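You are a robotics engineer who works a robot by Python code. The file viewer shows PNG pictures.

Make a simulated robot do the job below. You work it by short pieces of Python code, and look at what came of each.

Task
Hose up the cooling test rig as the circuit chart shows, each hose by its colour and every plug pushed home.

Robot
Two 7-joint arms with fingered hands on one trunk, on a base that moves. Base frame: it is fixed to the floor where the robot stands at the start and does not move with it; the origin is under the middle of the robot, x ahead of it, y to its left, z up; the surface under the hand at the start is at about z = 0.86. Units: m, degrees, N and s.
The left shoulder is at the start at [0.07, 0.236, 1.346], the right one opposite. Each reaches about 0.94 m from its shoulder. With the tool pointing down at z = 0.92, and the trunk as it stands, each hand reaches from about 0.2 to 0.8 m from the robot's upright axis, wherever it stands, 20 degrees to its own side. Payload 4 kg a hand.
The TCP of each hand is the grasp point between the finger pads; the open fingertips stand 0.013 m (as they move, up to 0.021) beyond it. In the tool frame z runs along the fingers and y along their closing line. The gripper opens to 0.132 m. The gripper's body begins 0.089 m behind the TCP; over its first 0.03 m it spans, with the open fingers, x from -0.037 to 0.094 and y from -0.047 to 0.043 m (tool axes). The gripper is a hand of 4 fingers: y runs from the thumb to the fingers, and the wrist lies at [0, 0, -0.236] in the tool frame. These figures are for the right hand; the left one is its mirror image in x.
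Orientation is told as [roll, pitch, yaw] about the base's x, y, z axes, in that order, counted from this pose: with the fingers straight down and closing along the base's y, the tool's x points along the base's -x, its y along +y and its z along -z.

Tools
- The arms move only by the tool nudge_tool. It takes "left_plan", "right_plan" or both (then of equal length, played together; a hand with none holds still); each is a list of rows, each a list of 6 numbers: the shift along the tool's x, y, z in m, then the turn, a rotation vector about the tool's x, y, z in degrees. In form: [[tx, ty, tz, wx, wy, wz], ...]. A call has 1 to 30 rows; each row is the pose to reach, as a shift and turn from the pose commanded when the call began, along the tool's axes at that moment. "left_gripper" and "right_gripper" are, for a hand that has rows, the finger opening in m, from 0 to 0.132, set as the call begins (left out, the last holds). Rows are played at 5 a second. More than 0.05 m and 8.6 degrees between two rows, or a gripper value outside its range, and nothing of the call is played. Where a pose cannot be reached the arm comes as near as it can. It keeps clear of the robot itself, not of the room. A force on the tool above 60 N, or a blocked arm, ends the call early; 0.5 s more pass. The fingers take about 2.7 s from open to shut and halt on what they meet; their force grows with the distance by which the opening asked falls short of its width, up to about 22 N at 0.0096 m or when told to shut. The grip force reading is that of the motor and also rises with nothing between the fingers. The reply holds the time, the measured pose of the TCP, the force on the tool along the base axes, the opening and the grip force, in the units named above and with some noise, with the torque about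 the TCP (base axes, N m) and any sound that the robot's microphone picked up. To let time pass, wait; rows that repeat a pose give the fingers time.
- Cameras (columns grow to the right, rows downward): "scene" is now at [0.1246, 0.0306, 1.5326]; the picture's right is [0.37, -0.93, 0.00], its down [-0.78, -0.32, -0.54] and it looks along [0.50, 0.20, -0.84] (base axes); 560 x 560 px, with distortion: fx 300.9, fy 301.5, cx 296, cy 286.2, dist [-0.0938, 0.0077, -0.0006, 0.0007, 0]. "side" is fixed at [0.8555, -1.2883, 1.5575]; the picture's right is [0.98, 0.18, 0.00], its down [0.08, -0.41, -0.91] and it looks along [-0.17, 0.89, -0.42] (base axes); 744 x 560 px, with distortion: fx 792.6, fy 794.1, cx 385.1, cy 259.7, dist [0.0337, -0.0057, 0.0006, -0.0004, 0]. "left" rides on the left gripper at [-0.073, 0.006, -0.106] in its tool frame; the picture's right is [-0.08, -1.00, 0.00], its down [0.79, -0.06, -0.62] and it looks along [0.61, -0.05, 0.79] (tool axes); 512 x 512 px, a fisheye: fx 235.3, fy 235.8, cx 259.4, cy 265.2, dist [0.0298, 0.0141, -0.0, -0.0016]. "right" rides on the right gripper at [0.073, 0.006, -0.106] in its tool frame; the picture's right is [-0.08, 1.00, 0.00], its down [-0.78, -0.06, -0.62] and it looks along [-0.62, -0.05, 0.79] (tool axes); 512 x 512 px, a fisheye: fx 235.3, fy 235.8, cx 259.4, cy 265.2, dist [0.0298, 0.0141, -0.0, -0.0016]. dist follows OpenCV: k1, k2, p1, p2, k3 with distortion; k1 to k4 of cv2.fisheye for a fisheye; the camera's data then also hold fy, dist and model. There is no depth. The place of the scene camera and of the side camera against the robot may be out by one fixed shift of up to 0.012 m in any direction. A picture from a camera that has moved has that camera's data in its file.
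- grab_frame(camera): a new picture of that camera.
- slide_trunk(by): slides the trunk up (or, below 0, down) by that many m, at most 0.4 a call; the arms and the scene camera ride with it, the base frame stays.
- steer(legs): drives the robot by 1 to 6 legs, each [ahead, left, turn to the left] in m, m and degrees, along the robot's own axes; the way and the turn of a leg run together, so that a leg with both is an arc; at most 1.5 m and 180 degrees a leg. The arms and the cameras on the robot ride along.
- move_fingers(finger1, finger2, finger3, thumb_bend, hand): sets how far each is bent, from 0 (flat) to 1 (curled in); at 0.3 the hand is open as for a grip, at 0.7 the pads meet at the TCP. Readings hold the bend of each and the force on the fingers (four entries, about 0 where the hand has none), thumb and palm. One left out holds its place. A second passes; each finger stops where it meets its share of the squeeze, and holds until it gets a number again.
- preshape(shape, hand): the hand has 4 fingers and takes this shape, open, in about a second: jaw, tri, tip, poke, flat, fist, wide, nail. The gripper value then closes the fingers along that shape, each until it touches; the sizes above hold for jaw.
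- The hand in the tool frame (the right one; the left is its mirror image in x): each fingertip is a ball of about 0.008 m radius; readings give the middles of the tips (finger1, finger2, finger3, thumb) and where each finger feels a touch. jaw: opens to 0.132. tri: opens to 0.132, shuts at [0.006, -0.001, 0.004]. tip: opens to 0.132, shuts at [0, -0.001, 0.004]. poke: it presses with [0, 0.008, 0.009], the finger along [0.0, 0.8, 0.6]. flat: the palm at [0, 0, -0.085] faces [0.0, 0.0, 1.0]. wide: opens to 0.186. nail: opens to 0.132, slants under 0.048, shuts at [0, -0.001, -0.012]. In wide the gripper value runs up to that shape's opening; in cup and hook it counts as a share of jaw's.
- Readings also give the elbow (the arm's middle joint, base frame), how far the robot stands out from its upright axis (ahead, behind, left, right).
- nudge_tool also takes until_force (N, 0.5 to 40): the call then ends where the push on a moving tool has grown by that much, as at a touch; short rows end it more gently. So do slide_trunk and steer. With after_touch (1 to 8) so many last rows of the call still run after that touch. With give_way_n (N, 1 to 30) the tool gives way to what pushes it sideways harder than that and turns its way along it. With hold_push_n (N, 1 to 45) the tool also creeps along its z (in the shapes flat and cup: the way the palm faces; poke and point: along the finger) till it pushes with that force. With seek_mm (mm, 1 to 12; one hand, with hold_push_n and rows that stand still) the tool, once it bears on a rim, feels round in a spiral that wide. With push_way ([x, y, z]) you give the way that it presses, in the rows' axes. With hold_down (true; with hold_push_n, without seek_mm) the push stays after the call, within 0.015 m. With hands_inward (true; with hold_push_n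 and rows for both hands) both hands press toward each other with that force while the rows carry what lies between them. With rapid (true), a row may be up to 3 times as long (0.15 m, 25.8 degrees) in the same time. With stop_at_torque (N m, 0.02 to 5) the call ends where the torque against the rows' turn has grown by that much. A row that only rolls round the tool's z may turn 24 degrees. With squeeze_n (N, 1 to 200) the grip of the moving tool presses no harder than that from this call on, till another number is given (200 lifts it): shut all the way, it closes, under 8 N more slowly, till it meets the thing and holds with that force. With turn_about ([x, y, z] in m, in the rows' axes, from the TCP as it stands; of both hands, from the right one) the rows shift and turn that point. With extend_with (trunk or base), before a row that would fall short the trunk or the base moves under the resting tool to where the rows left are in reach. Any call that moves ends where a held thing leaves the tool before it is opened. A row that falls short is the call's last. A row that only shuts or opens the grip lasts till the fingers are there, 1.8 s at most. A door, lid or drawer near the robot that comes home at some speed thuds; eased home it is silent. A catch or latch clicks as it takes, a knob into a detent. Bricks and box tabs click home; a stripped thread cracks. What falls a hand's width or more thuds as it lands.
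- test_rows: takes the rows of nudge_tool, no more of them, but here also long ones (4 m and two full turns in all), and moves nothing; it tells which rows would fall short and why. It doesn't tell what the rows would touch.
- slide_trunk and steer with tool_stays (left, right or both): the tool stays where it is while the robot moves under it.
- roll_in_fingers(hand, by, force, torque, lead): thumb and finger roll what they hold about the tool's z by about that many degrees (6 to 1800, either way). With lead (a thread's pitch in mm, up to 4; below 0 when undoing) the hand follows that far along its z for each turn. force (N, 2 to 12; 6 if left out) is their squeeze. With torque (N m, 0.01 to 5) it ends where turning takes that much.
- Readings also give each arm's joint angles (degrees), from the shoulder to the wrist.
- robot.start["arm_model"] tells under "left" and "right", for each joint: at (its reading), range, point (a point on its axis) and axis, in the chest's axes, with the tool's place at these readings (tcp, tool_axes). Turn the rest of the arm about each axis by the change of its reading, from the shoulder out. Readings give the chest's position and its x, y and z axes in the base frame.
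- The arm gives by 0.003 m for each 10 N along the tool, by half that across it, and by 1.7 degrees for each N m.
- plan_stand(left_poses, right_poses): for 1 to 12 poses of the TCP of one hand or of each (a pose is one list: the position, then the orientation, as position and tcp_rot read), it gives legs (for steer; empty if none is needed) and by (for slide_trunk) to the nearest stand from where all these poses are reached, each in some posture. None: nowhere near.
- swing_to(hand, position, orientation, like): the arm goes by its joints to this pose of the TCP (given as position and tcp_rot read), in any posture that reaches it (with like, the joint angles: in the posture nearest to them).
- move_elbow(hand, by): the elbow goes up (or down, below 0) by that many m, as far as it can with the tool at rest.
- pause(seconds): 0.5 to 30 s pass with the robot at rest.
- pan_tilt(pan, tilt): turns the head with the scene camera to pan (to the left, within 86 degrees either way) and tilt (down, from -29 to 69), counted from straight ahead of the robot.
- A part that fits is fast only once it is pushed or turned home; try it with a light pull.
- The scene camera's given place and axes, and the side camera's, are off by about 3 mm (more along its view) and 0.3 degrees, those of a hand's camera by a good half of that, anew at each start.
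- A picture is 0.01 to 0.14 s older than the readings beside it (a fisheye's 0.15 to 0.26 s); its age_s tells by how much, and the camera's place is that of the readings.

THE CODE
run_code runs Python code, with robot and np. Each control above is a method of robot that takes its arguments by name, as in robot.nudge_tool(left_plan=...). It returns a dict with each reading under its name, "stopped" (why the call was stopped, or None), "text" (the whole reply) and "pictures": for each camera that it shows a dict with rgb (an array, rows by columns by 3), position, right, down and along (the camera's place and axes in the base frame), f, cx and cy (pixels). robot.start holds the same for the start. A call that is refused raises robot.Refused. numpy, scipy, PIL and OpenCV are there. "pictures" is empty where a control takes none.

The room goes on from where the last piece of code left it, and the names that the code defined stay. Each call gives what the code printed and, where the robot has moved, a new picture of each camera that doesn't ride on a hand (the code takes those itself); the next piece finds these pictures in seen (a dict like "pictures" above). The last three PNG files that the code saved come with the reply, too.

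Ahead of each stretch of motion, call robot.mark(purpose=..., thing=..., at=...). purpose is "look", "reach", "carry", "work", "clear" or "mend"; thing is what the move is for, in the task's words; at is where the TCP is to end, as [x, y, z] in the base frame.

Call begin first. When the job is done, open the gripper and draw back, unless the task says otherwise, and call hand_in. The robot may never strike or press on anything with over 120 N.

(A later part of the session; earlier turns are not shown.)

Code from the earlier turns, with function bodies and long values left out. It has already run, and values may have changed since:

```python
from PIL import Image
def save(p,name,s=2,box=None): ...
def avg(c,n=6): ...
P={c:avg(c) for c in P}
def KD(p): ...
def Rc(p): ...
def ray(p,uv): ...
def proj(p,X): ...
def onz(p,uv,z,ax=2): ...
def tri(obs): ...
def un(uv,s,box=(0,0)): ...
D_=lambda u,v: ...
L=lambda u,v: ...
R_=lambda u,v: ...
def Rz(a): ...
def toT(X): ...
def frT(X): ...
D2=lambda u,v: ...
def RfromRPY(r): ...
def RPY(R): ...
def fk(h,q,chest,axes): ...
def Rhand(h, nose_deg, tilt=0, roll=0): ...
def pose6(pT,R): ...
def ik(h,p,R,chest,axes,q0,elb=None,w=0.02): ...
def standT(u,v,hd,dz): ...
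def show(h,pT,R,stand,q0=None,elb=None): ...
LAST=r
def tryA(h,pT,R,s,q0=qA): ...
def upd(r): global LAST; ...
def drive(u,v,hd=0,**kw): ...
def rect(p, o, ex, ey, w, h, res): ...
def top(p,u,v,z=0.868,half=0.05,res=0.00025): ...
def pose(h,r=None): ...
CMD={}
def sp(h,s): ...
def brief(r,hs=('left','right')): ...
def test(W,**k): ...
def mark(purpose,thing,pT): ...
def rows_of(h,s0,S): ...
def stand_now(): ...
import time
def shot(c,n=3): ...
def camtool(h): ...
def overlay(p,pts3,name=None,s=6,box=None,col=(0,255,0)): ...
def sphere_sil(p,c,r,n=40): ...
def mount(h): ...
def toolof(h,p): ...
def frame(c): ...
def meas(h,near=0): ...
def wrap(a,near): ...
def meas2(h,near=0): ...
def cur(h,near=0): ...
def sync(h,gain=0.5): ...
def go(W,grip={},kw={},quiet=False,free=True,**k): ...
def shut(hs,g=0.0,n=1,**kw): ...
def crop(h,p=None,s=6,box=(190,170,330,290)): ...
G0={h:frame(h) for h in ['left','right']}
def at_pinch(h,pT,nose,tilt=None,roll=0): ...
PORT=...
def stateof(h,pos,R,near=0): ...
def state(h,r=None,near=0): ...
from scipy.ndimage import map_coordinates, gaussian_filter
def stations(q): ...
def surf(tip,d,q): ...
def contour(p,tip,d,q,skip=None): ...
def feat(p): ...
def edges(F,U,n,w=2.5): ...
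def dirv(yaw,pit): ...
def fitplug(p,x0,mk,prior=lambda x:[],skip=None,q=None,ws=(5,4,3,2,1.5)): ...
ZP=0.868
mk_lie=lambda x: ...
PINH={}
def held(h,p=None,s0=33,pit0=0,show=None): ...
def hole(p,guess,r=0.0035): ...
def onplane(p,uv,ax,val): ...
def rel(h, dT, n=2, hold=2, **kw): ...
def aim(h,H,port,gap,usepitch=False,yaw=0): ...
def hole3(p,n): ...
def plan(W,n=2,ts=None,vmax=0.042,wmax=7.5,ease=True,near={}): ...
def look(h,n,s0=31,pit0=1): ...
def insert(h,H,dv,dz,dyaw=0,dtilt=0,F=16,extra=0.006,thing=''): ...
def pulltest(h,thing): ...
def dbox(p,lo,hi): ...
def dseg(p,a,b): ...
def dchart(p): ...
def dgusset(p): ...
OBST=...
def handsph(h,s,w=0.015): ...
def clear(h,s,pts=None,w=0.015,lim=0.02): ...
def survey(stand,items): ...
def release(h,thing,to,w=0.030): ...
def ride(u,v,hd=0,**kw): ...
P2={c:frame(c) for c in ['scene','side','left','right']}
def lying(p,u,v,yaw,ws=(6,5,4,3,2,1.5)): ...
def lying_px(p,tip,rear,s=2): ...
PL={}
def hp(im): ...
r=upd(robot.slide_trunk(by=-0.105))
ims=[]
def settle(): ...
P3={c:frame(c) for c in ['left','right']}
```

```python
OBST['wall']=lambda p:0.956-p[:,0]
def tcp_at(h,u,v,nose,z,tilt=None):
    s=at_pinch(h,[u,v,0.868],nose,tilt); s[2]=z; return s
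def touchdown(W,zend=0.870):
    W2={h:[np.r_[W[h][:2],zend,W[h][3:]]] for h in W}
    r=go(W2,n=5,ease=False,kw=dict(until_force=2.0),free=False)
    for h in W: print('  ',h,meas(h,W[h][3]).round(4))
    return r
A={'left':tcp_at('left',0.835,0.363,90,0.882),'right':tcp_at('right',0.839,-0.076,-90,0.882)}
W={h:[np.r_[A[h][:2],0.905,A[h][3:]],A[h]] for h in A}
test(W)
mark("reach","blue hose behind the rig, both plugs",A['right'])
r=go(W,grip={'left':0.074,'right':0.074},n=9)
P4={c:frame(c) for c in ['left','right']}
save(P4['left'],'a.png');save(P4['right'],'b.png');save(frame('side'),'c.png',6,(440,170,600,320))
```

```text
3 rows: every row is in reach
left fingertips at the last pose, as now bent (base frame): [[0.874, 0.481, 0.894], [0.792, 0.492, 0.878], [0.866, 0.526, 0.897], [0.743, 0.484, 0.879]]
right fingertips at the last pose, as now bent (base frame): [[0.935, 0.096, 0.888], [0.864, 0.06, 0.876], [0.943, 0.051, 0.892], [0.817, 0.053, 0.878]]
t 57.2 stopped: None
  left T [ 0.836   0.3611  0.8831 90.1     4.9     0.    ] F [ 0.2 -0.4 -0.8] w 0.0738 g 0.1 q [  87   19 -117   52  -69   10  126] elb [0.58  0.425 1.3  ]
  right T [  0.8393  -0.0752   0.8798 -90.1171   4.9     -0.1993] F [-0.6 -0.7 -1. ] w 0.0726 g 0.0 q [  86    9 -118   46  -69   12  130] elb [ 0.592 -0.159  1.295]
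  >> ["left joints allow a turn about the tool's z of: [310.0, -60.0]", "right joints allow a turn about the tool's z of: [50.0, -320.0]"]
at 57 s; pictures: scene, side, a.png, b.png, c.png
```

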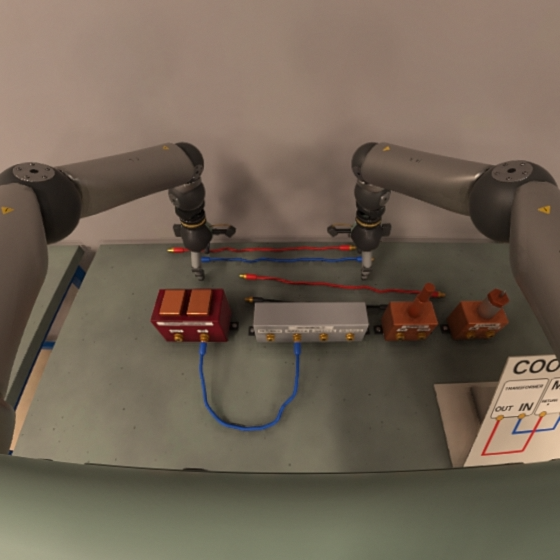

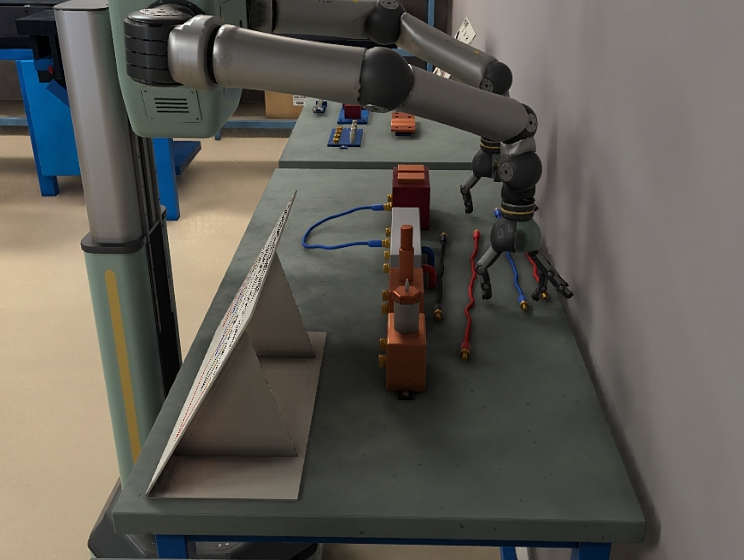

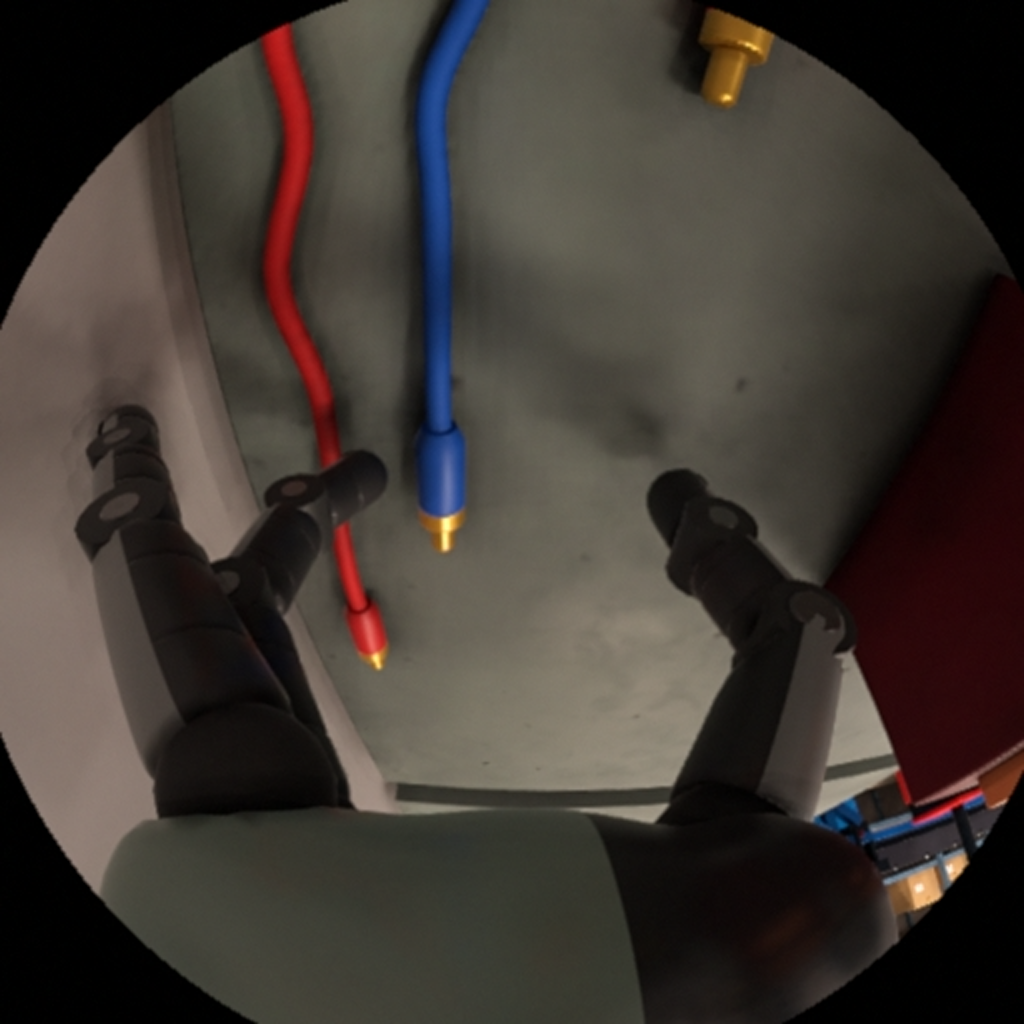

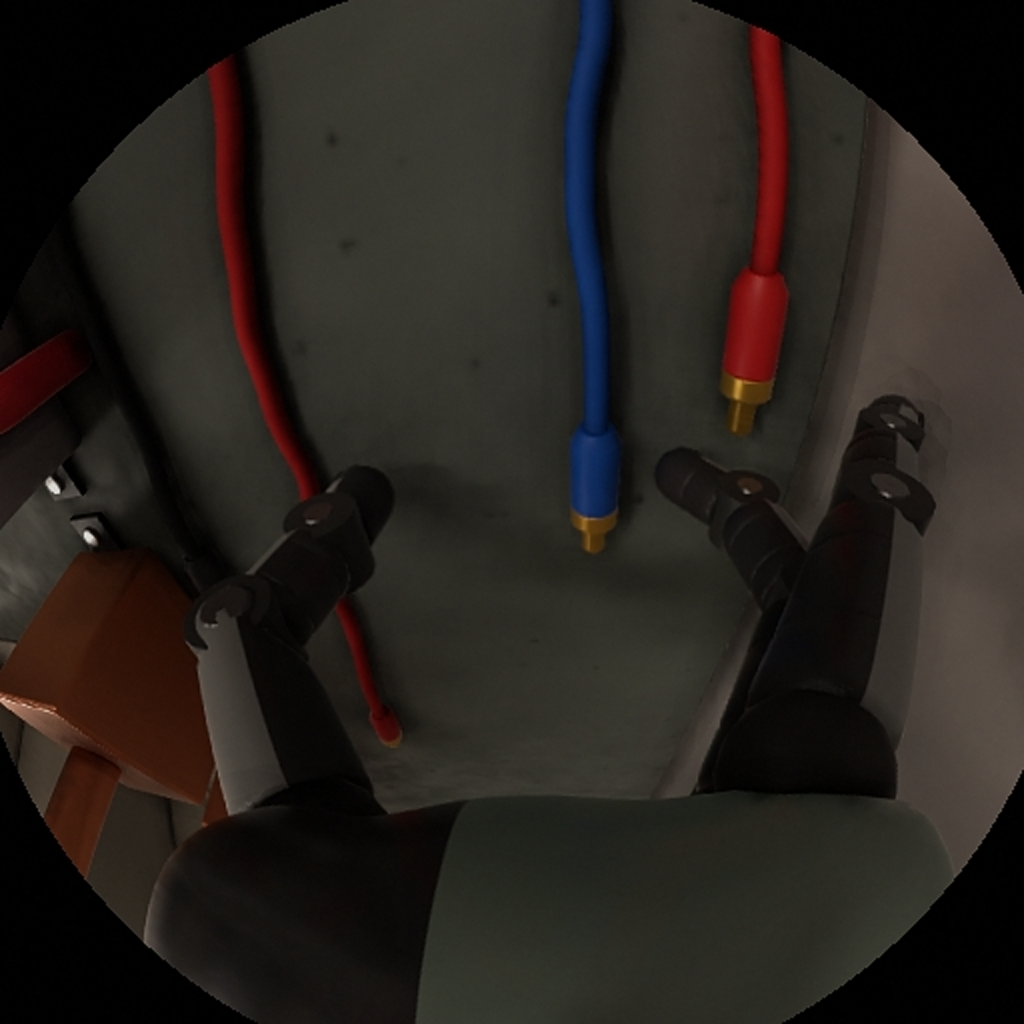

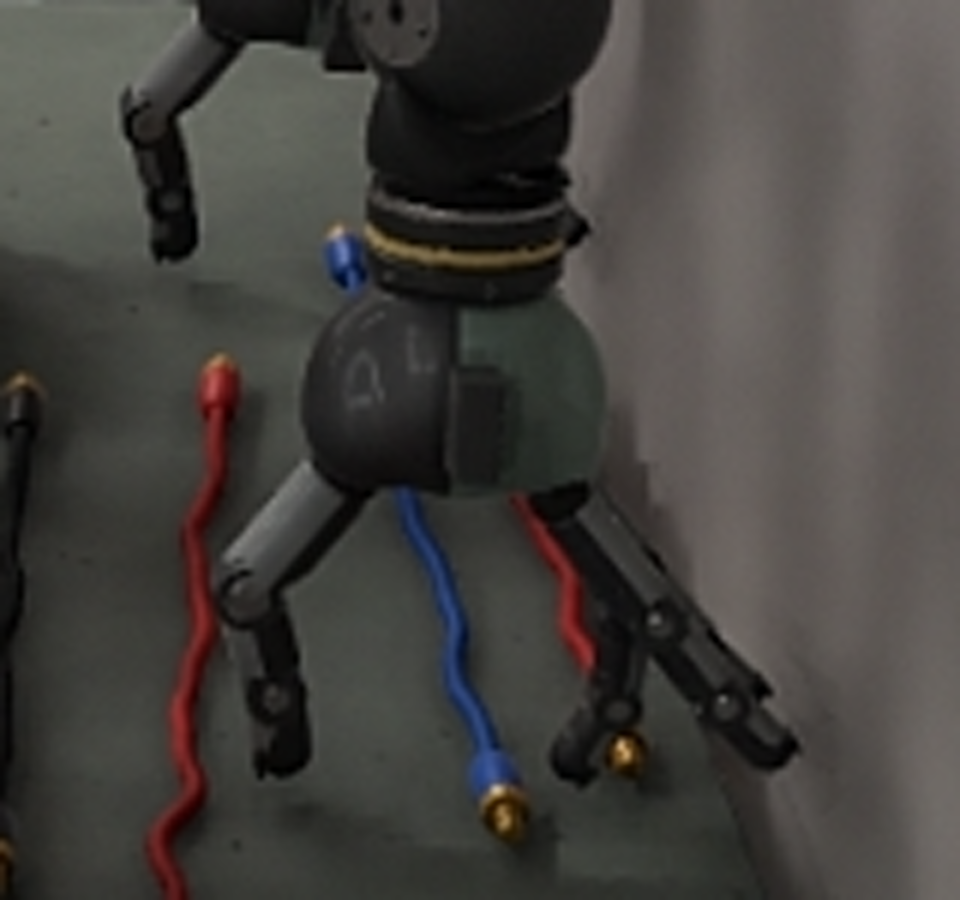

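```python
r=touchdown(A)
r=shut(['left','right'],0.019,3)
def lying_in(h,p=None,s=34,lat=0):
    p=p or frame(h); pos,R=toolof(h,p); st=stateof(h,pos,R); d=dirv(st[3],0); t=toT(pos+R@(PINH[h]+[0,lat,0])+d*s*1e-3)
    x,rms,pts,_=fitplug(p,[t[0]*1e3,t[1]*1e3,st[3]],mk_lie,skip=(21,44),ws=(7,6,5,4,3,2,1.5))
    tip,d=mk_lie(x); tH=R.T@(tip-pos); dH=R.T@d; ss=tH[0]/dH[0]
    print(h,'tip',(x[:2]*1e-3).round(4),'yaw',x[2].round(1),'rel yaw',round(x[2]-st[3],1),'s',round(ss*1e3,1),'pin',((tH-ss*dH)*1e3).round(1),'rms',round(rms,2),'hand',st.round(4))
    return x,overlay(p,pts,box=(190,170,330,300))
o={h:lying_in(h) for h in ['left','right']}
Image.fromarray(np.hstack([o[h][1] for h in o])).save('a.png')
```

```text
t 58.8 stopped: stopped in row 5 (right hand): the force on the tool changed by as much as was asked; the commanded pose now lies on the row's line, as far along as the tool got
  left T [ 0.8359  0.3624  0.8758 90.0915  4.9    -0.0996] F [ 0.2 -0.8 -0.1] w 0.0738 g 0.0 q [  86   19 -116   51  -68   10  126] elb [0.582 0.428 1.296]
  right T [  0.841   -0.0752   0.8743 -90.       4.9      0.    ] F [-0.  -0.3  2.3] w 0.0736 g 0.1 q [  85    9 -118   45  -69   12  130] elb [ 0.591 -0.156  1.29 ]
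  >> ["left joints allow a turn about the tool's z of: [310.0, -60.0]", "right joints allow a turn about the tool's z of: [60.0, -320.0]", "stopped in row 5 (right hand): the force on the tool changed by as much as was asked; the commanded pose now lies on the row's line, as far along as the tool got"]
   left [ 0.8352  0.3632  0.876  90.1434  4.8503 -0.1585]
   right [  0.841   -0.0751   0.876  -90.0231   4.8126   0.0235]
t 60.5 stopped: None
  left T [ 0.8346  0.3624  0.8753 90.1     4.9     0.    ] F [0.2 0.4 2.6] w 0.0176 g 2.9 q [  86   19 -116   51  -68   10  126] elb [0.582 0.427 1.295]
  right T [  0.8397  -0.0754   0.8761 -90.0085   4.9     -0.0996] F [ 1.1 -0.3  3.6] w 0.0182 g 4.6 q [  85    9 -118   45  -69   12  130] elb [ 0.588 -0.154  1.29 ]
  >> ["left joints allow a turn about the tool's z of: [310.0, -60.0]", "right joints allow a turn about the tool's z of: [60.0, -320.0]"]
   left ff [0.1, 3.4, 0.0, 0.1, 3.0, 0.0] tips [-0.0002, 0.0097, 0.0032] [-0.0004, -0.0165, 0.0019] {'left_touch': [None, [-0.0007, 0.0055, 0.0054], None, [0.0, -0.0085, 0.0052]]}
   right ff [0.0, 4.5, 0.1, 0.0, 3.4, 0.0] tips [-0.0005, 0.0094, 0.002] [-0.0003, -0.0138, 0.0005] {'right_touch': [None, [0.0011, 0.0058, 0.0055], None, [0.0002, -0.0079, 0.006]]}
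left tip [0.8299 0.399 ] yaw 96.7 rel yaw 6.7 s 35.3 pin [ 0.  -2.4  9.8] rms 0.44 hand [ 0.8365  0.3631  0.8778 90.0648  4.9484 -0.0624]
right tip [ 0.8361 -0.108 ] yaw -93.7 rel yaw -3.8 s 32.8 pin [ 0.  -0.9  9.2] rms 0.48 hand [  0.8392  -0.0745   0.8772 -89.8684   4.864   -0.0967]
at 60 s; pictures: scene, side, a.png
```

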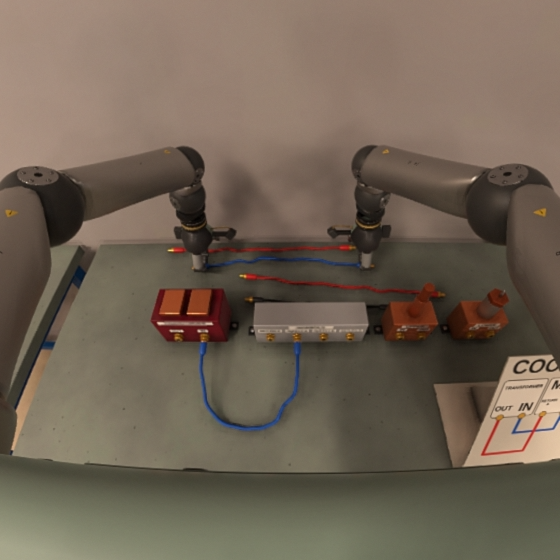

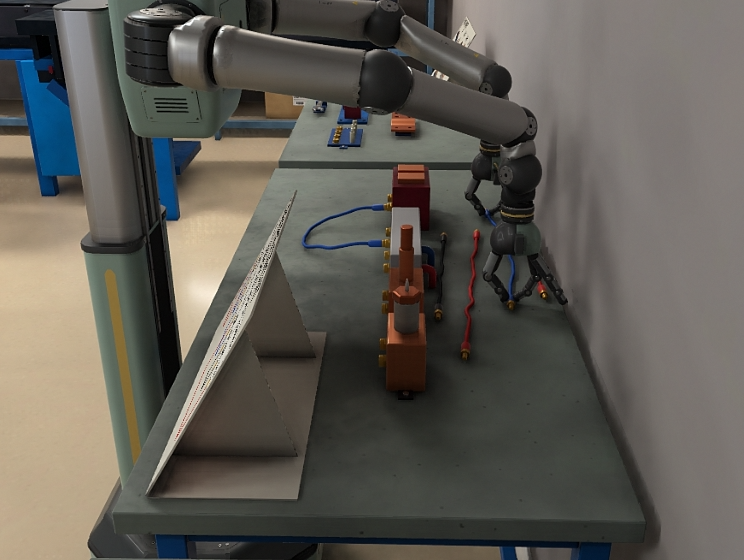

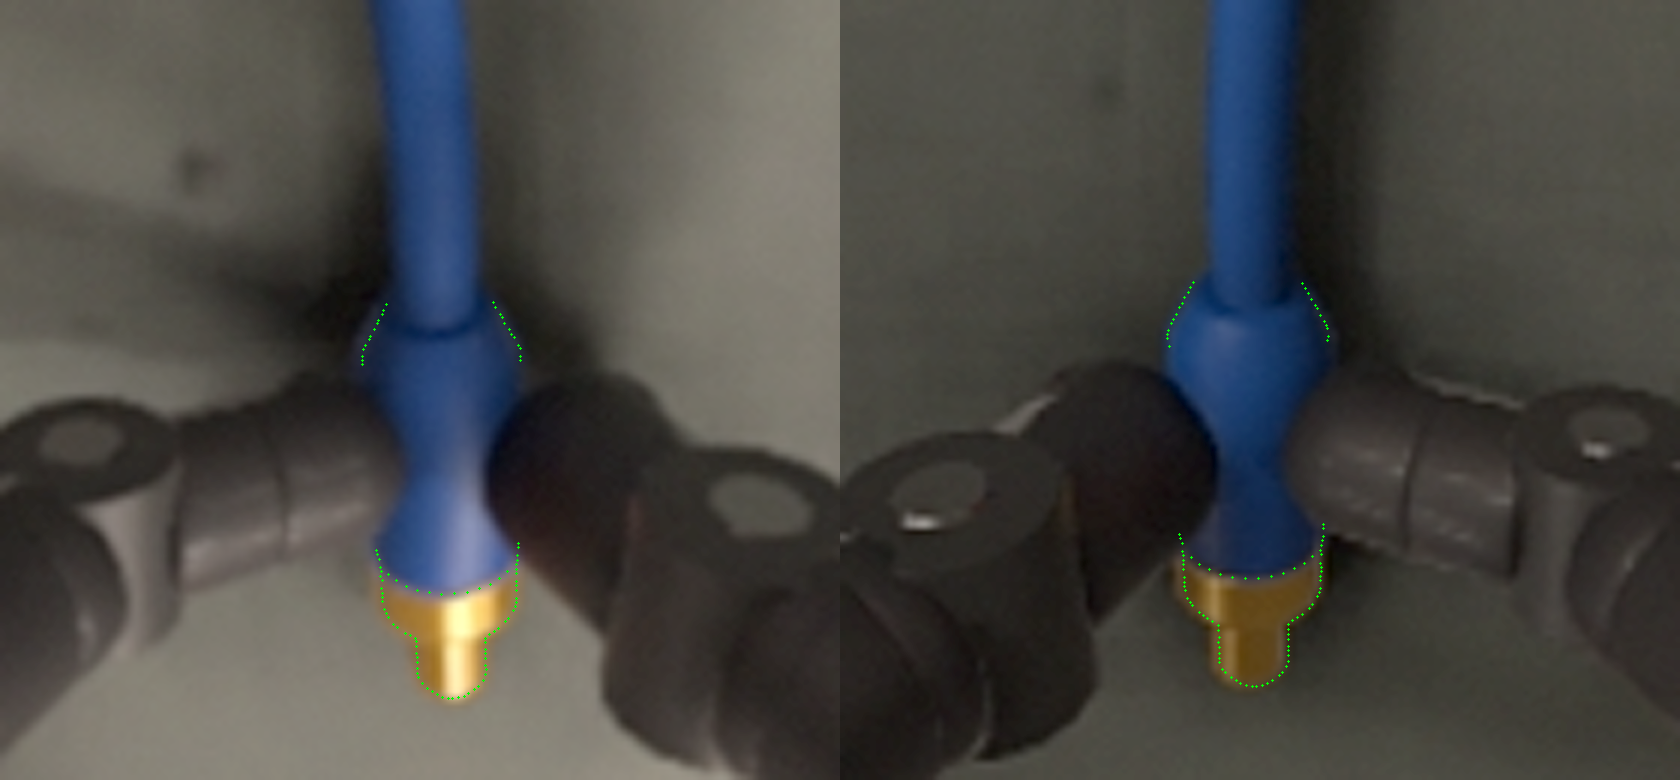

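```python
sd=frame('side')
a=crop('side',sd,s=14,box=(475,265,545,320))
Image.fromarray(a).save('a.png')
print(LAST['left_bend'],LAST['right_bend'])
Image.fromarray(np.vstack([np.hstack([crop(h,G0[h],s=4,box=(150,190,370,310)) for h in G0]),np.hstack([crop(h,None,s=4,box=(150,190,370,310)) for h in G0])])).save('b.png')
```

```text
[0.11, 0.7, 0.11, 0.65] [0.14, 0.7, 0.14, 0.65]
at 60 s; pictures: a.png, b.png
```

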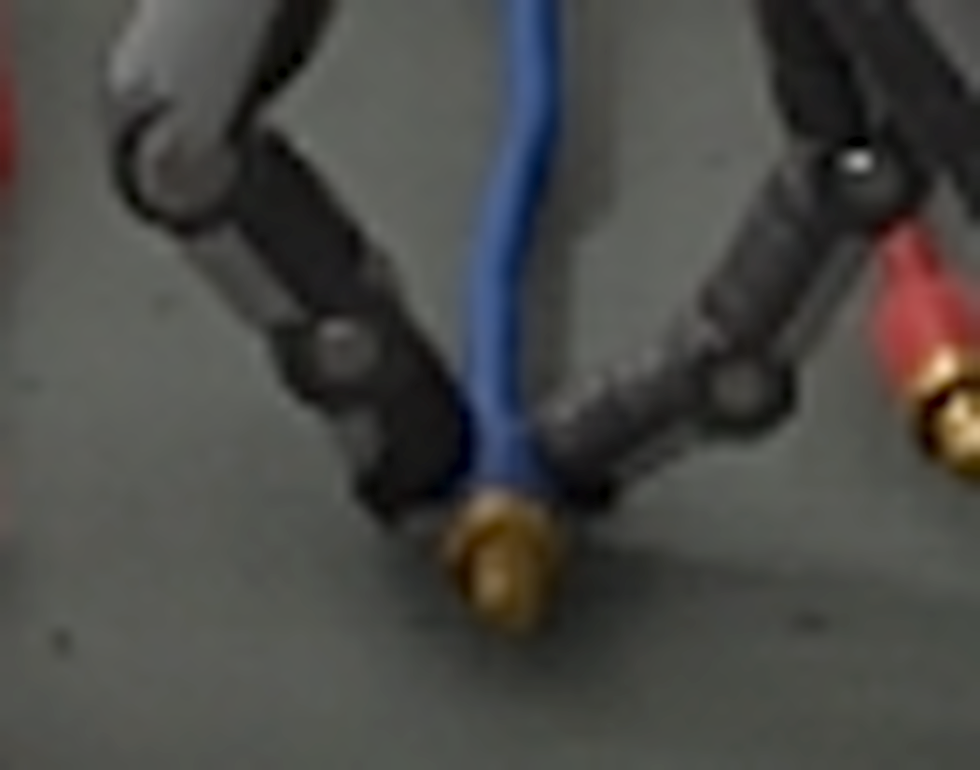

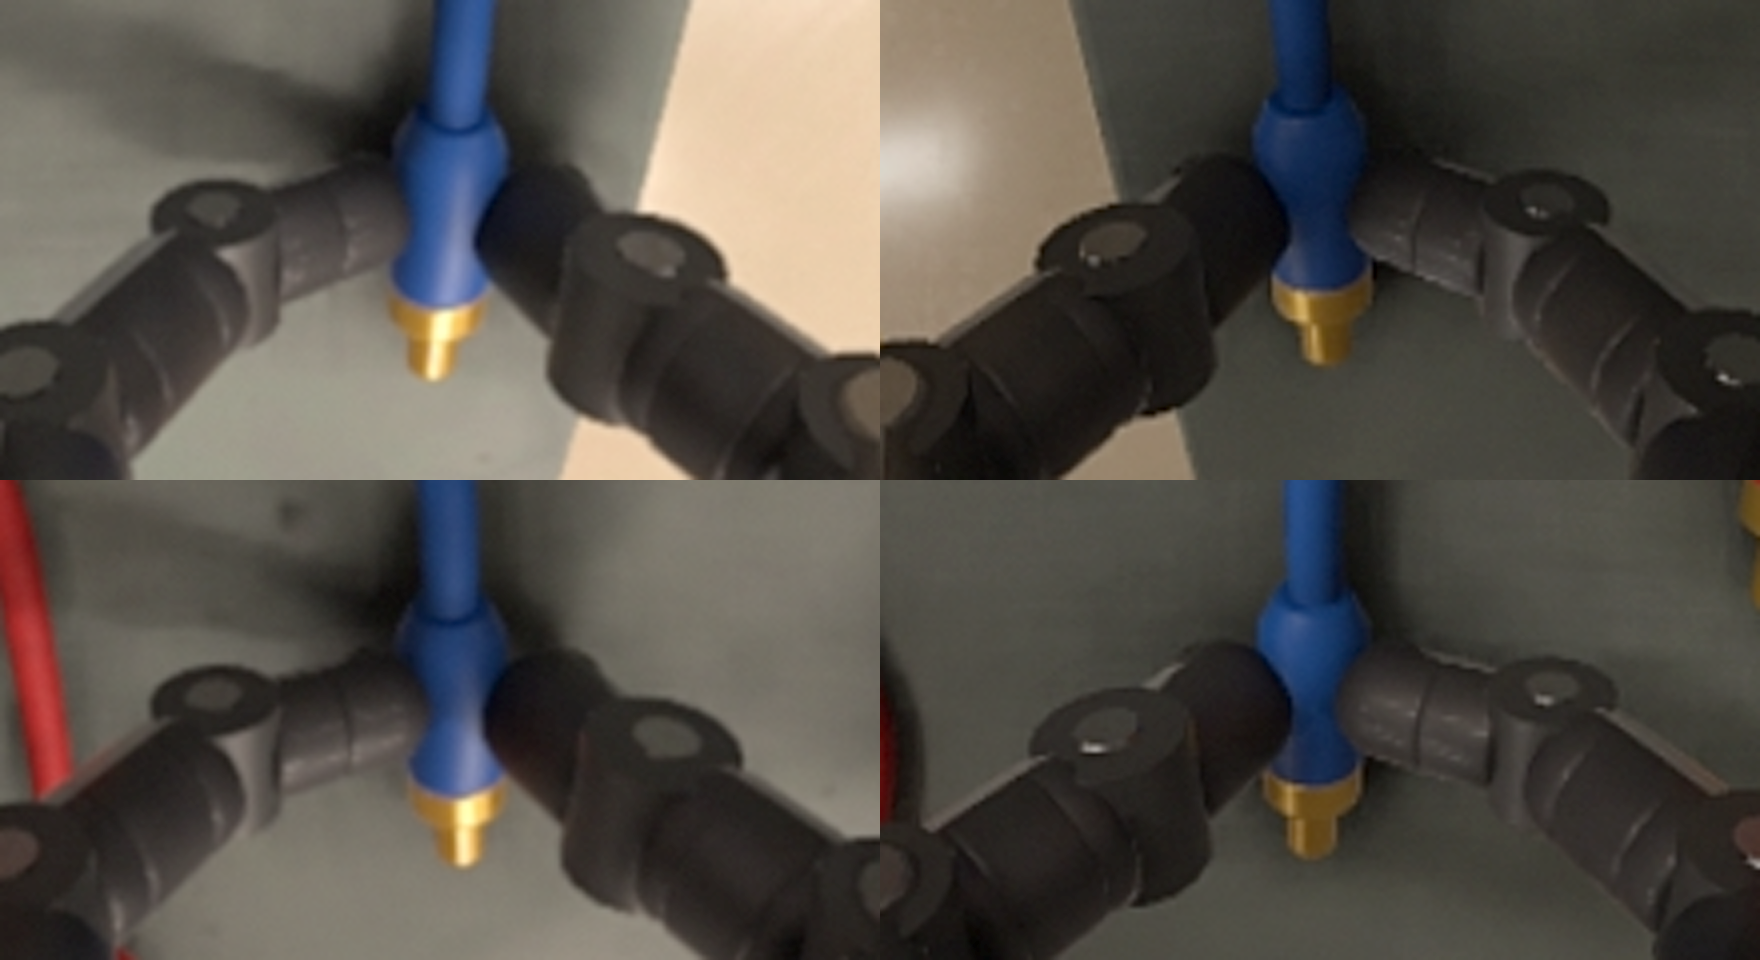

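```python
CMD.clear(); cl=cur('left',90); cr=cur('right',-90); print(cl,cr)
mark("reach","blue hose behind the rig, both plugs",cr)
W={'left':[cl+[-0.0012,0.001,0.0003,6.0,0,0]],'right':[cr+[0,0.001,0.0005,-3.5,0,0]]}
r=go(W,grip={'left':0.030,'right':0.030},n=5,free=False)
print([ (r[h+'_fingertips'][1],r[h+'_fingertips'][3],r[h+'_bend']) for h in W])
o={h:lying_in(h) for h in ['left','right']}
Image.fromarray(np.hstack([o[h][1] for h in o])).save('a.png')
```

```text
[ 0.8357  0.3628  0.8768 90.0789  4.9291 -0.0374] [  0.8394  -0.0749   0.8767 -89.9244   4.8784  -0.0979]
t 62.7 stopped: None
  left T [ 0.8339  0.3623  0.8754 96.2185  5.3     0.1991] F [-0.1  0.1  0. ] w 0.0297 g 0.0 q [  85   18 -115   49  -70   10  130] elb [0.581 0.423 1.292]
  right T [  0.8394  -0.0757   0.8754 -93.1087   5.      -0.0996] F [ 0.2 -0.3  0.5] w 0.03 g 0.0 q [  85    9 -117   44  -70   12  132] elb [ 0.59  -0.154  1.29 ]
  >> ["left joints allow a turn about the tool's z of: [320.0, -50.0]", "right joints allow a turn about the tool's z of: [50.0, -320.0]"]
[([0.0, 0.0228, 0.0048], [0.0002, -0.0241, 0.0042], [0.01, 0.61, 0.03, 0.61]), ([-0.0002, 0.0216, 0.0053], [-0.0004, -0.0239, 0.0037], [0.01, 0.62, 0.01, 0.61])]
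left tip [0.8299 0.398 ] yaw 99.9 rel yaw 4.0 s 34.0 pin [ 0.  -0.2  7.9] rms 0.48 hand [ 0.836   0.3638  0.8759 95.9528  5.2805  0.0736]
right tip [ 0.8366 -0.1077] yaw -96.3 rel yaw -3.1 s 33.3 pin [0.  0.6 7.2] rms 0.53 hand [  0.8397  -0.0739   0.8751 -93.2513   4.907   -0.0342]
at 63 s; pictures: scene, side, a.png
```

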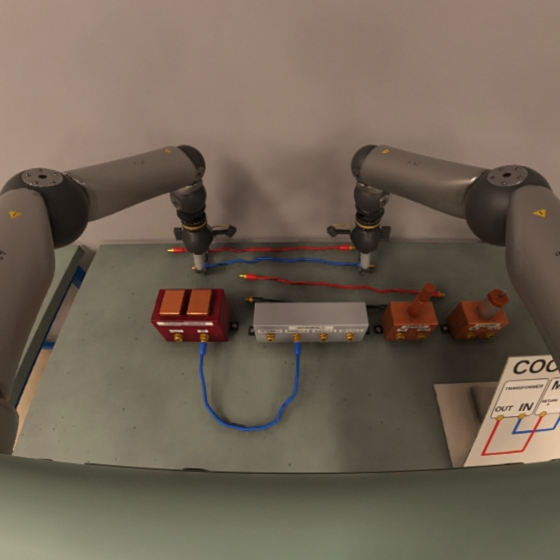

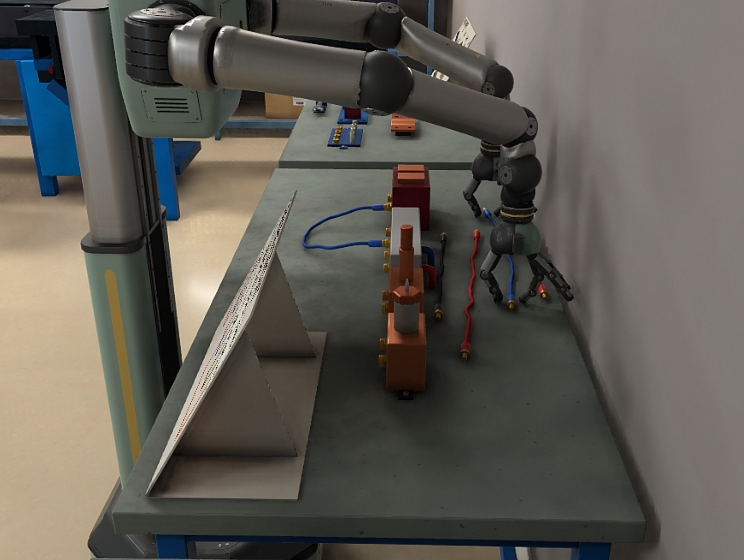

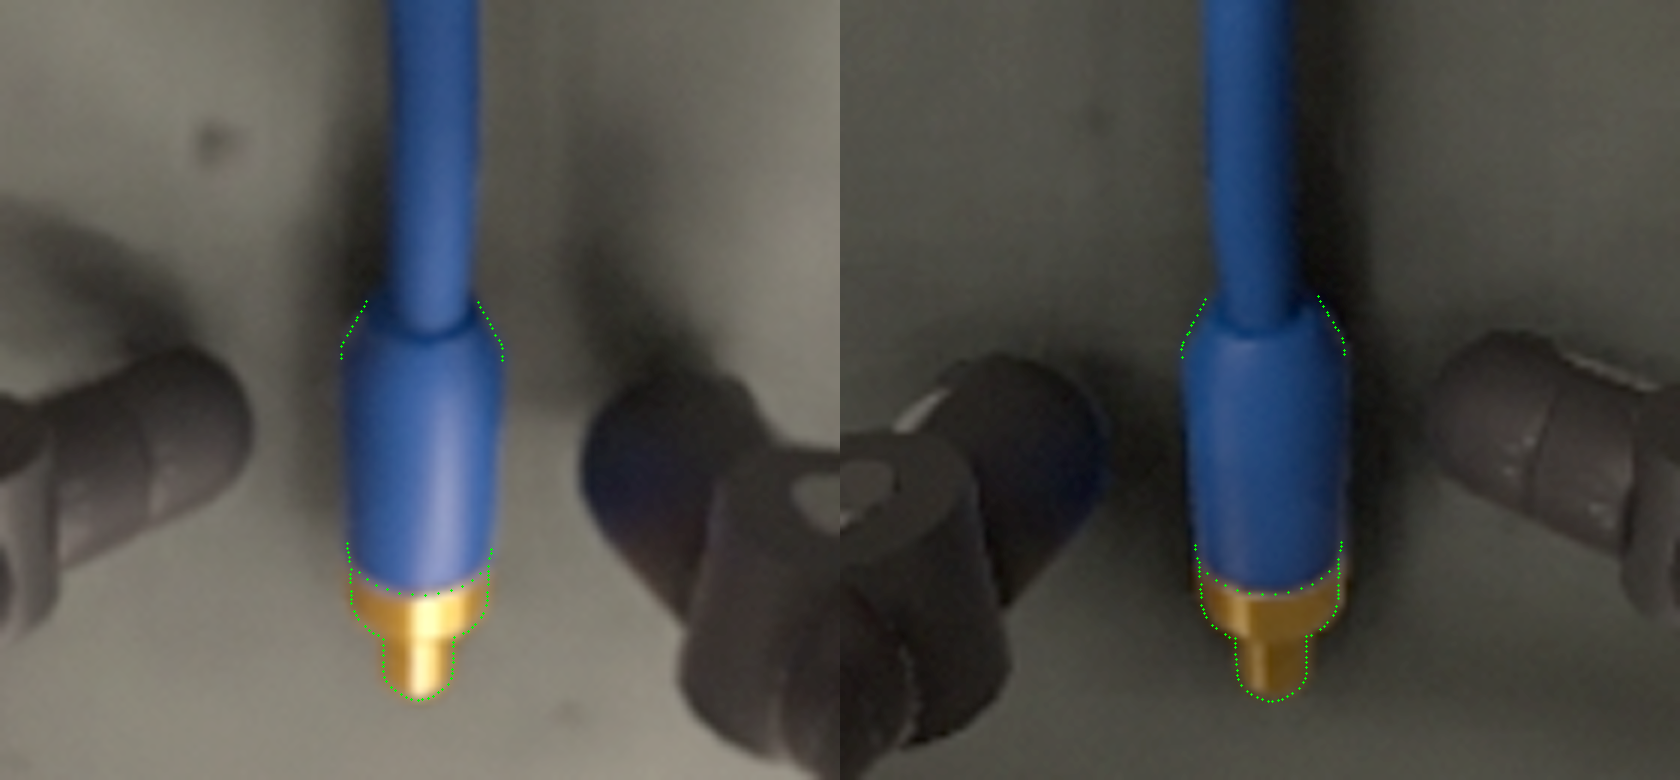

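```python
r=shut(['left','right'],0.0,2)
o={h:lying_in(h) for h in ['left','right']}
Image.fromarray(np.hstack([o[h][1] for h in o])).save('a.png')
```

```text
t 64.6 stopped: None
  left T [ 0.8338  0.3622  0.8754 96.1185  5.3     0.1991] F [-0.3  0.4  0.9] w 0.0108 g 22.3 q [  85   18 -115   49  -70   10  130] elb [0.581 0.423 1.292]
  right T [  0.8396  -0.0759   0.8757 -93.1      5.       0.    ] F [-0.1  0.1  0.1] w 0.011 g 21.9 q [  85    9 -117   44  -70   12  132] elb [ 0.59  -0.154  1.29 ]
  >> ["left joints allow a turn about the tool's z of: [320.0, -50.0]", "right joints allow a turn about the tool's z of: [50.0, -320.0]"]
   left ff [0.1, 17.2, 0.0, 0.1, 18.0, 0.0] tips [0.0004, 0.012, 0.004] [-0.0003, -0.0121, 0.0028] {'left_touch': [None, [0.0, 0.0074, 0.006], None, [0.0001, -0.0061, 0.0046]]}
   right ff [0.1, 18.2, 0.1, 0.0, 18.0, 0.0] tips [0.0006, 0.013, 0.0036] [-0.0007, -0.0115, 0.003] {'right_touch': [None, [0.0004, 0.0082, 0.0053], None, [0.0001, -0.0065, 0.0054]]}
left tip [0.8316 0.3981] yaw 98.7 rel yaw 2.8 s 33.9 pin [0.  0.9 7.9] rms 0.4 hand [ 0.8359  0.3638  0.8759 95.9419  5.2786  0.074 ]
right tip [ 0.8389 -0.1071] yaw -95.2 rel yaw -2.0 s 32.4 pin [0.  2.  7.4] rms 0.47 hand [  0.8399  -0.0741   0.8753 -93.2692   4.9187   0.0287]
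at 65 s; pictures: scene, side, a.png
```

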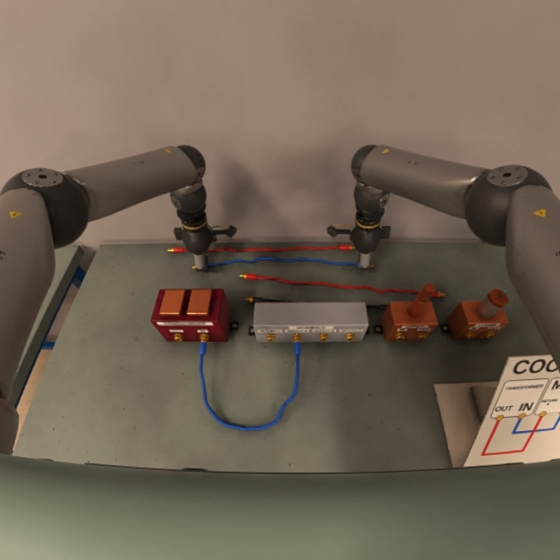

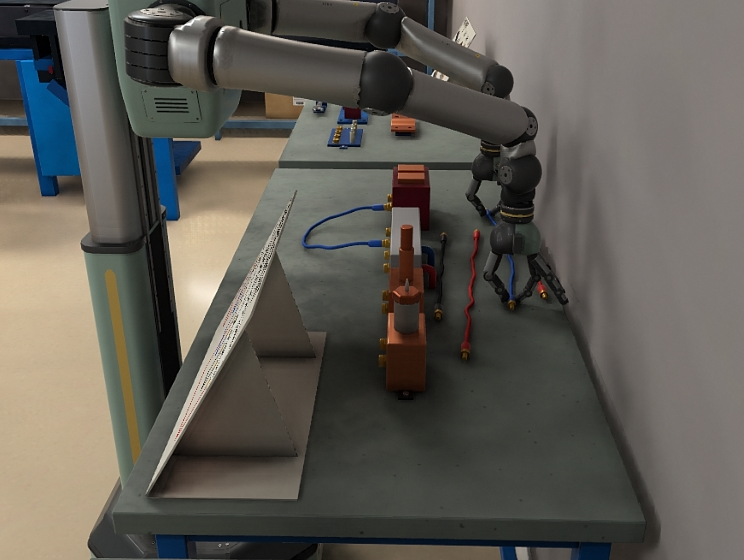

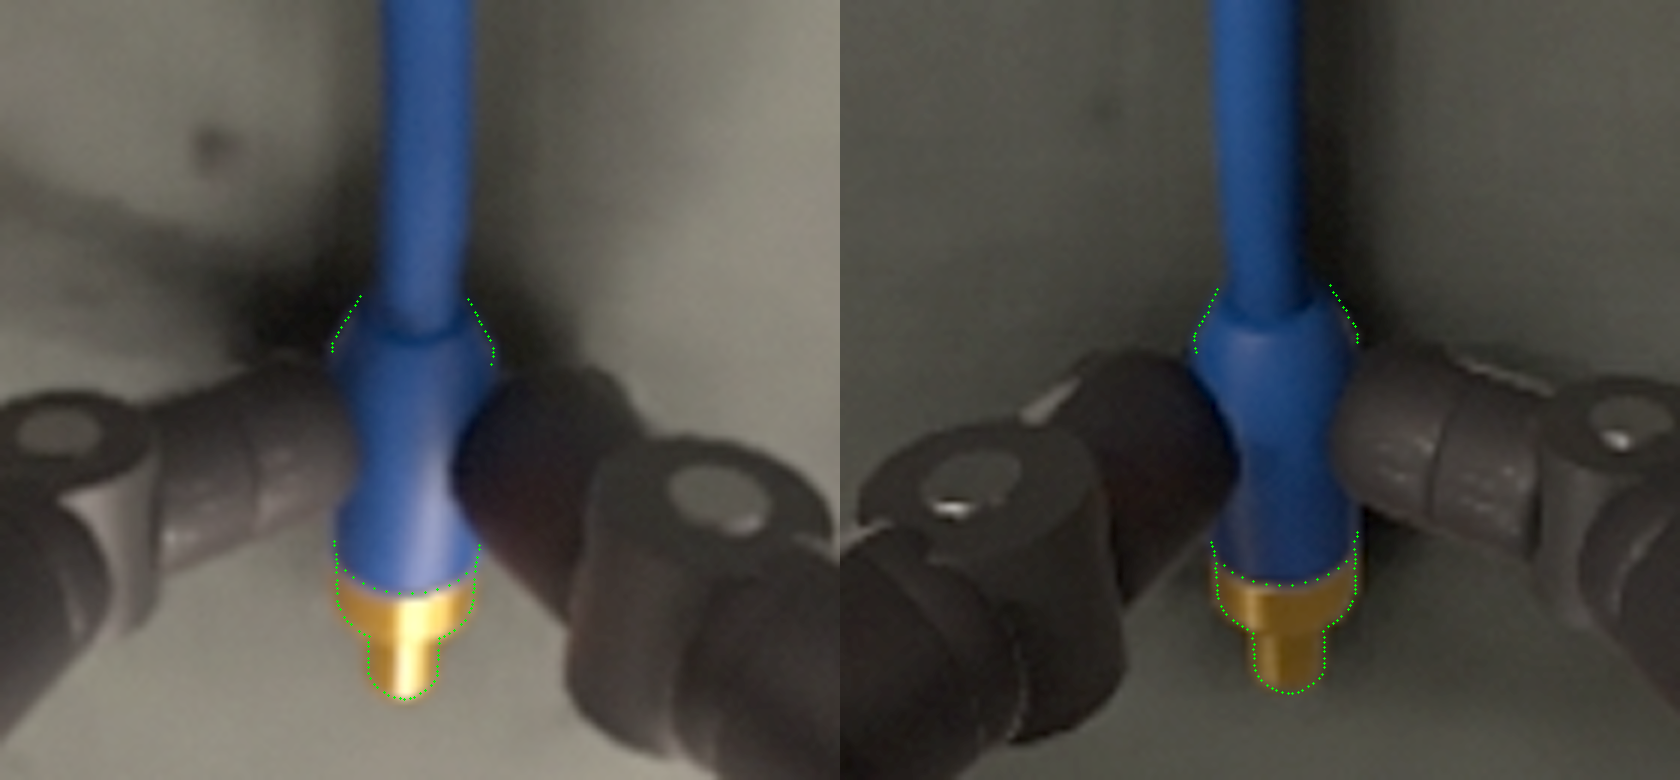

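```python
PINH={'left':np.array([0,0.0009,0.008]),'right':np.array([0,0.002,0.008])}
def frame_dn(h):
    p=dict(frame(h))
    if h in CMD:
        pos,R=toolof(h,p); d=frT(CMD[h][:3])-pos
        if np.linalg.norm(d)<0.004: p['position']=p['position']+d
    return p
def hold(hs,n=1):
    return upd(robot.nudge_tool(**{h+'_plan':[[0,0,0,0,0,0]]*n for h in hs}))
def go(W,grip={},kw={},quiet=False,free=True,rest=0,**k):
    s0,S=plan(W,**k)
    if rest: S={h:np.vstack([S[h]]+[S[h][-1:]]*rest) for h in S}
    N=len(next(iter(S.values())))
    parts=np.array_split(np.arange(N),int(np.ceil(N/30)))
    for j,idx in enumerate(parts):
        a={h+'_plan':rows_of(h,s0[h],S[h][idx]) for h in W}
        if j==0: a.update({h+'_gripper':g for h,g in grip.items()})
        r=upd(robot.nudge_tool(**a,**kw))
        for h in W: s0[h]=S[h][idx[-1]]; CMD[h]=s0[h].copy()
        if r['stopped']:
            for h in W: CMD.pop(h,None)
            break
    if not quiet: brief(r,list(W))
    if free and not r['stopped']:
        for h in W: sync(h)
    return r
def check(W,w=0.015,lim=0.012,**k):
    s0,S=plan(W,**k); N=len(next(iter(S.values()))); print(N,'rows')
    for h in W:
        q=np.array(LAST[h+'_joint angles'])
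        for i,s in enumerate(S[h]):
            q,e,a,pts=ik(h,*sp(h,s),*stand_now(),q); c=clear(h,s,pts,w,lim)
            if c or e>0.002: print('  ',h,i,s.round(3),'ikerr',round(e,3),c)
    if len(W)==2:
        ds=[]
        for a,b in zip(S['left'],S['right']):
            (Ca,ra),(Cb,rb)=handsph('left',a,w),handsph('right',b,w); ds.append((np.linalg.norm(Ca[:,None]-Cb[None],axis=2)-ra[:,None]-rb[None]).min())
        print('  hand gap min',round(min(ds),3),'span',np.linalg.norm(S['left'][:,:3]-S['right'][:,:3],axis=1).round(3))
    test(W,**k)
HR=held('right',s0=32.5,pit0=0); HL=held('left',s0=34,pit0=0)
aR=aim('right',HR,PORT['U1'],0.012); aR[3]=wrap(aR[3],0); print(aR)
AP=at_pinch
W={'left':[AP('left',[0.82,0.357,0.95],89),AP('left',[0.72,0.35,1.04],72),AP('left',[0.56,0.26,1.035],35),AP('left',[0.525,0.15,0.975],6),AP('left',[0.52,0.125,0.945],0)],
   'right':[AP('right',[0.825,-0.068,0.95],-87),AP('right',[0.72,-0.062,1.04],-70),AP('right',[0.56,-0.08,1.035],-33),AP('right',[0.54,-0.12,0.965],-3),aR]}
check(W,n=24)
```

```text
right s,yaw,pitch,dy,dz [ 33.25 -94.5   -1.54  -0.17   0.  ] rms 0.52 tipT [ 0.8391 -0.108   0.8665] hand [  0.8399  -0.0741   0.8753 -93.2692   4.9187   0.0287]
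left s,yaw,pitch,dy,dz [33.8  98.81  0.45  0.02 -0.06] rms 0.41 tipT [0.8316 0.398  0.8682] hand [ 0.8359  0.3638  0.8759 95.9419  5.2786  0.074 ]
[ 0.5503 -0.131   0.9084  1.2328  4.9187  0.    ]
24 rows
   left 0 [ 0.834  0.363  0.881 95.837  4.933 -0.035] ikerr 0.0 {'wall': (0.009, 14)}
   left 1 [ 0.834  0.362  0.892 95.081  4.946 -0.029] ikerr 0.0 {'wall': (0.009, 14)}
   left 2 [ 0.832  0.361  0.91  93.725  4.966 -0.018] ikerr 0.0 {'wall': (0.012, 14)}
   right 0 [  0.839  -0.074   0.881 -93.219   4.885  -0.092] ikerr 0.0 {'wall': (0.004, 18)}
   right 1 [  0.839  -0.073   0.892 -92.568   4.907  -0.075] ikerr 0.0 {'wall': (0.005, 18)}
   right 2 [  0.837  -0.071   0.91  -91.366   4.942  -0.047] ikerr 0.0 {'wall': (0.007, 18)}
  hand gap min 0.044 span [0.437 0.435 0.432 0.428 0.423 0.419 0.416 0.413 0.41  0.404 0.393 0.38  0.364 0.349 0.334 0.318 0.302 0.287 0.274 0.266 0.262 0.261 0.261 0.261]
24 rows: every row is in reach
left fingertips at the last pose, as now bent (base frame): [[0.485, 0.11, 0.948], [0.496, 0.191, 0.944], [0.53, 0.121, 0.95], [0.492, 0.215, 0.945]]
right fingertips at the last pose, as now bent (base frame): [[0.526, 0.041, 0.905], [0.562, -0.031, 0.9], [0.571, 0.049, 0.909], [0.567, -0.055, 0.901]]
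at 65 s; pictures: scene, side
```

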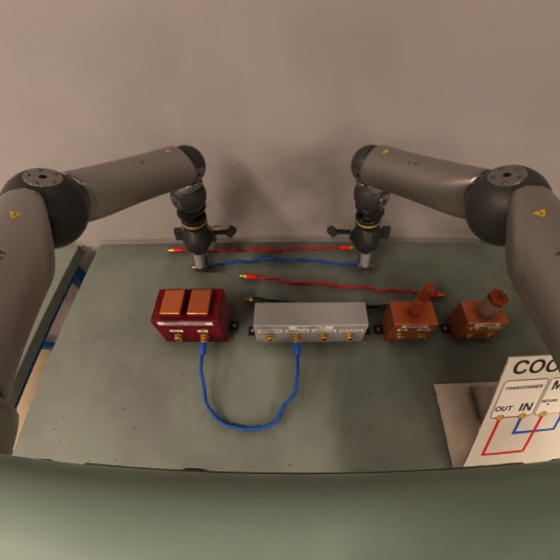

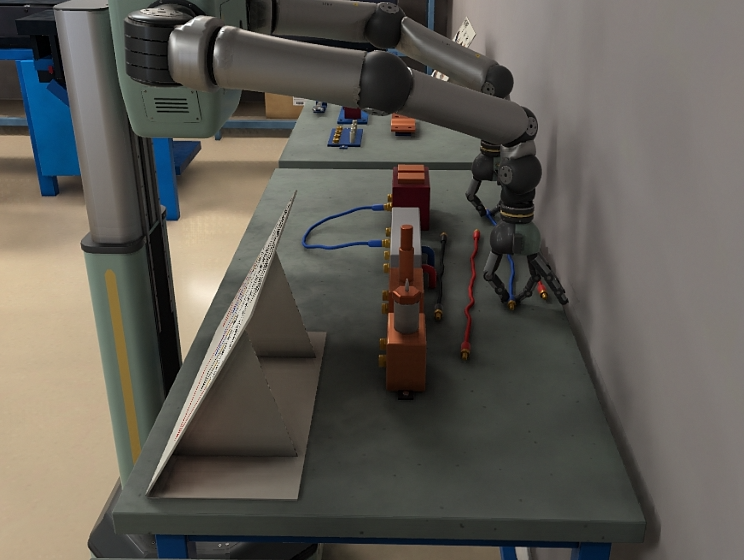

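```python
def look(h,n,s0=33,pit0=1):
    p=frame_dn(h); H=held(h,p,s0=s0,pit0=pit0); X=hole3(p,n); H['hole']=X; print('hole',X,'hole-tip (mm)',((X-H['tip'])*1e3).round(1))
    overlay(p,np.vstack([H['pts'],frT(X)]),'a.png',box=(190,190,330,330))
    sd=frame('side'); uv=proj(sd,frT(X)).round().astype(int); save(sd,'b.png',14,(uv[0]-45,uv[1]-25,uv[0]+15,uv[1]+25))
    return H
mark("carry","blue hose to UPPER IN and SUPPLY B",aR)
r=go(W,n=28,rest=2)
H=look('right','U1')
save(H['p']['rgb'][::-1,::-1].copy(),'c.png')
```

```text
t 71.6 stopped: stopped in row 30 (left hand): the held thing left the tool; the commanded pose is now the measured one
  left T [0.5189 0.1229 0.9492 0.0089 5.1    0.0996] F [0.7 0.4 0.6] w 0.0 g 9.9 q [ 103    6 -117  126  -64   -9  117] elb [0.589 0.348 1.397]
  right T [ 0.5486 -0.1317  0.9045  0.9     5.      0.    ] F [-0.6 -0.3  0. ] w 0.0095 g 5.3 q [  96   51 -125  131  -63  -21   74] elb [ 0.484 -0.384  1.341]
  >> ["left joints allow a turn about the tool's z of: [290.0, -60.0]", "right joints allow a turn about the tool's z of: [100.0, -250.0]", 'stopped in row 30 (left hand): the held thing left the tool; the commanded pose is now the measured one']
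right s,yaw,pitch,dy,dz [30.01  7.92 20.32 -0.48 -0.01] rms 0.58 tipT [ 0.5771 -0.1277  0.908 ] hand [ 0.5485 -0.1331  0.9055  0.9334  5.0945 -0.1388]
hole [ 0.597  -0.1297  0.9005] hole-tip (mm) [19.9 -1.9 -7.4]
at 73 s; pictures: scene, side, a.png, b.png, c.png
```

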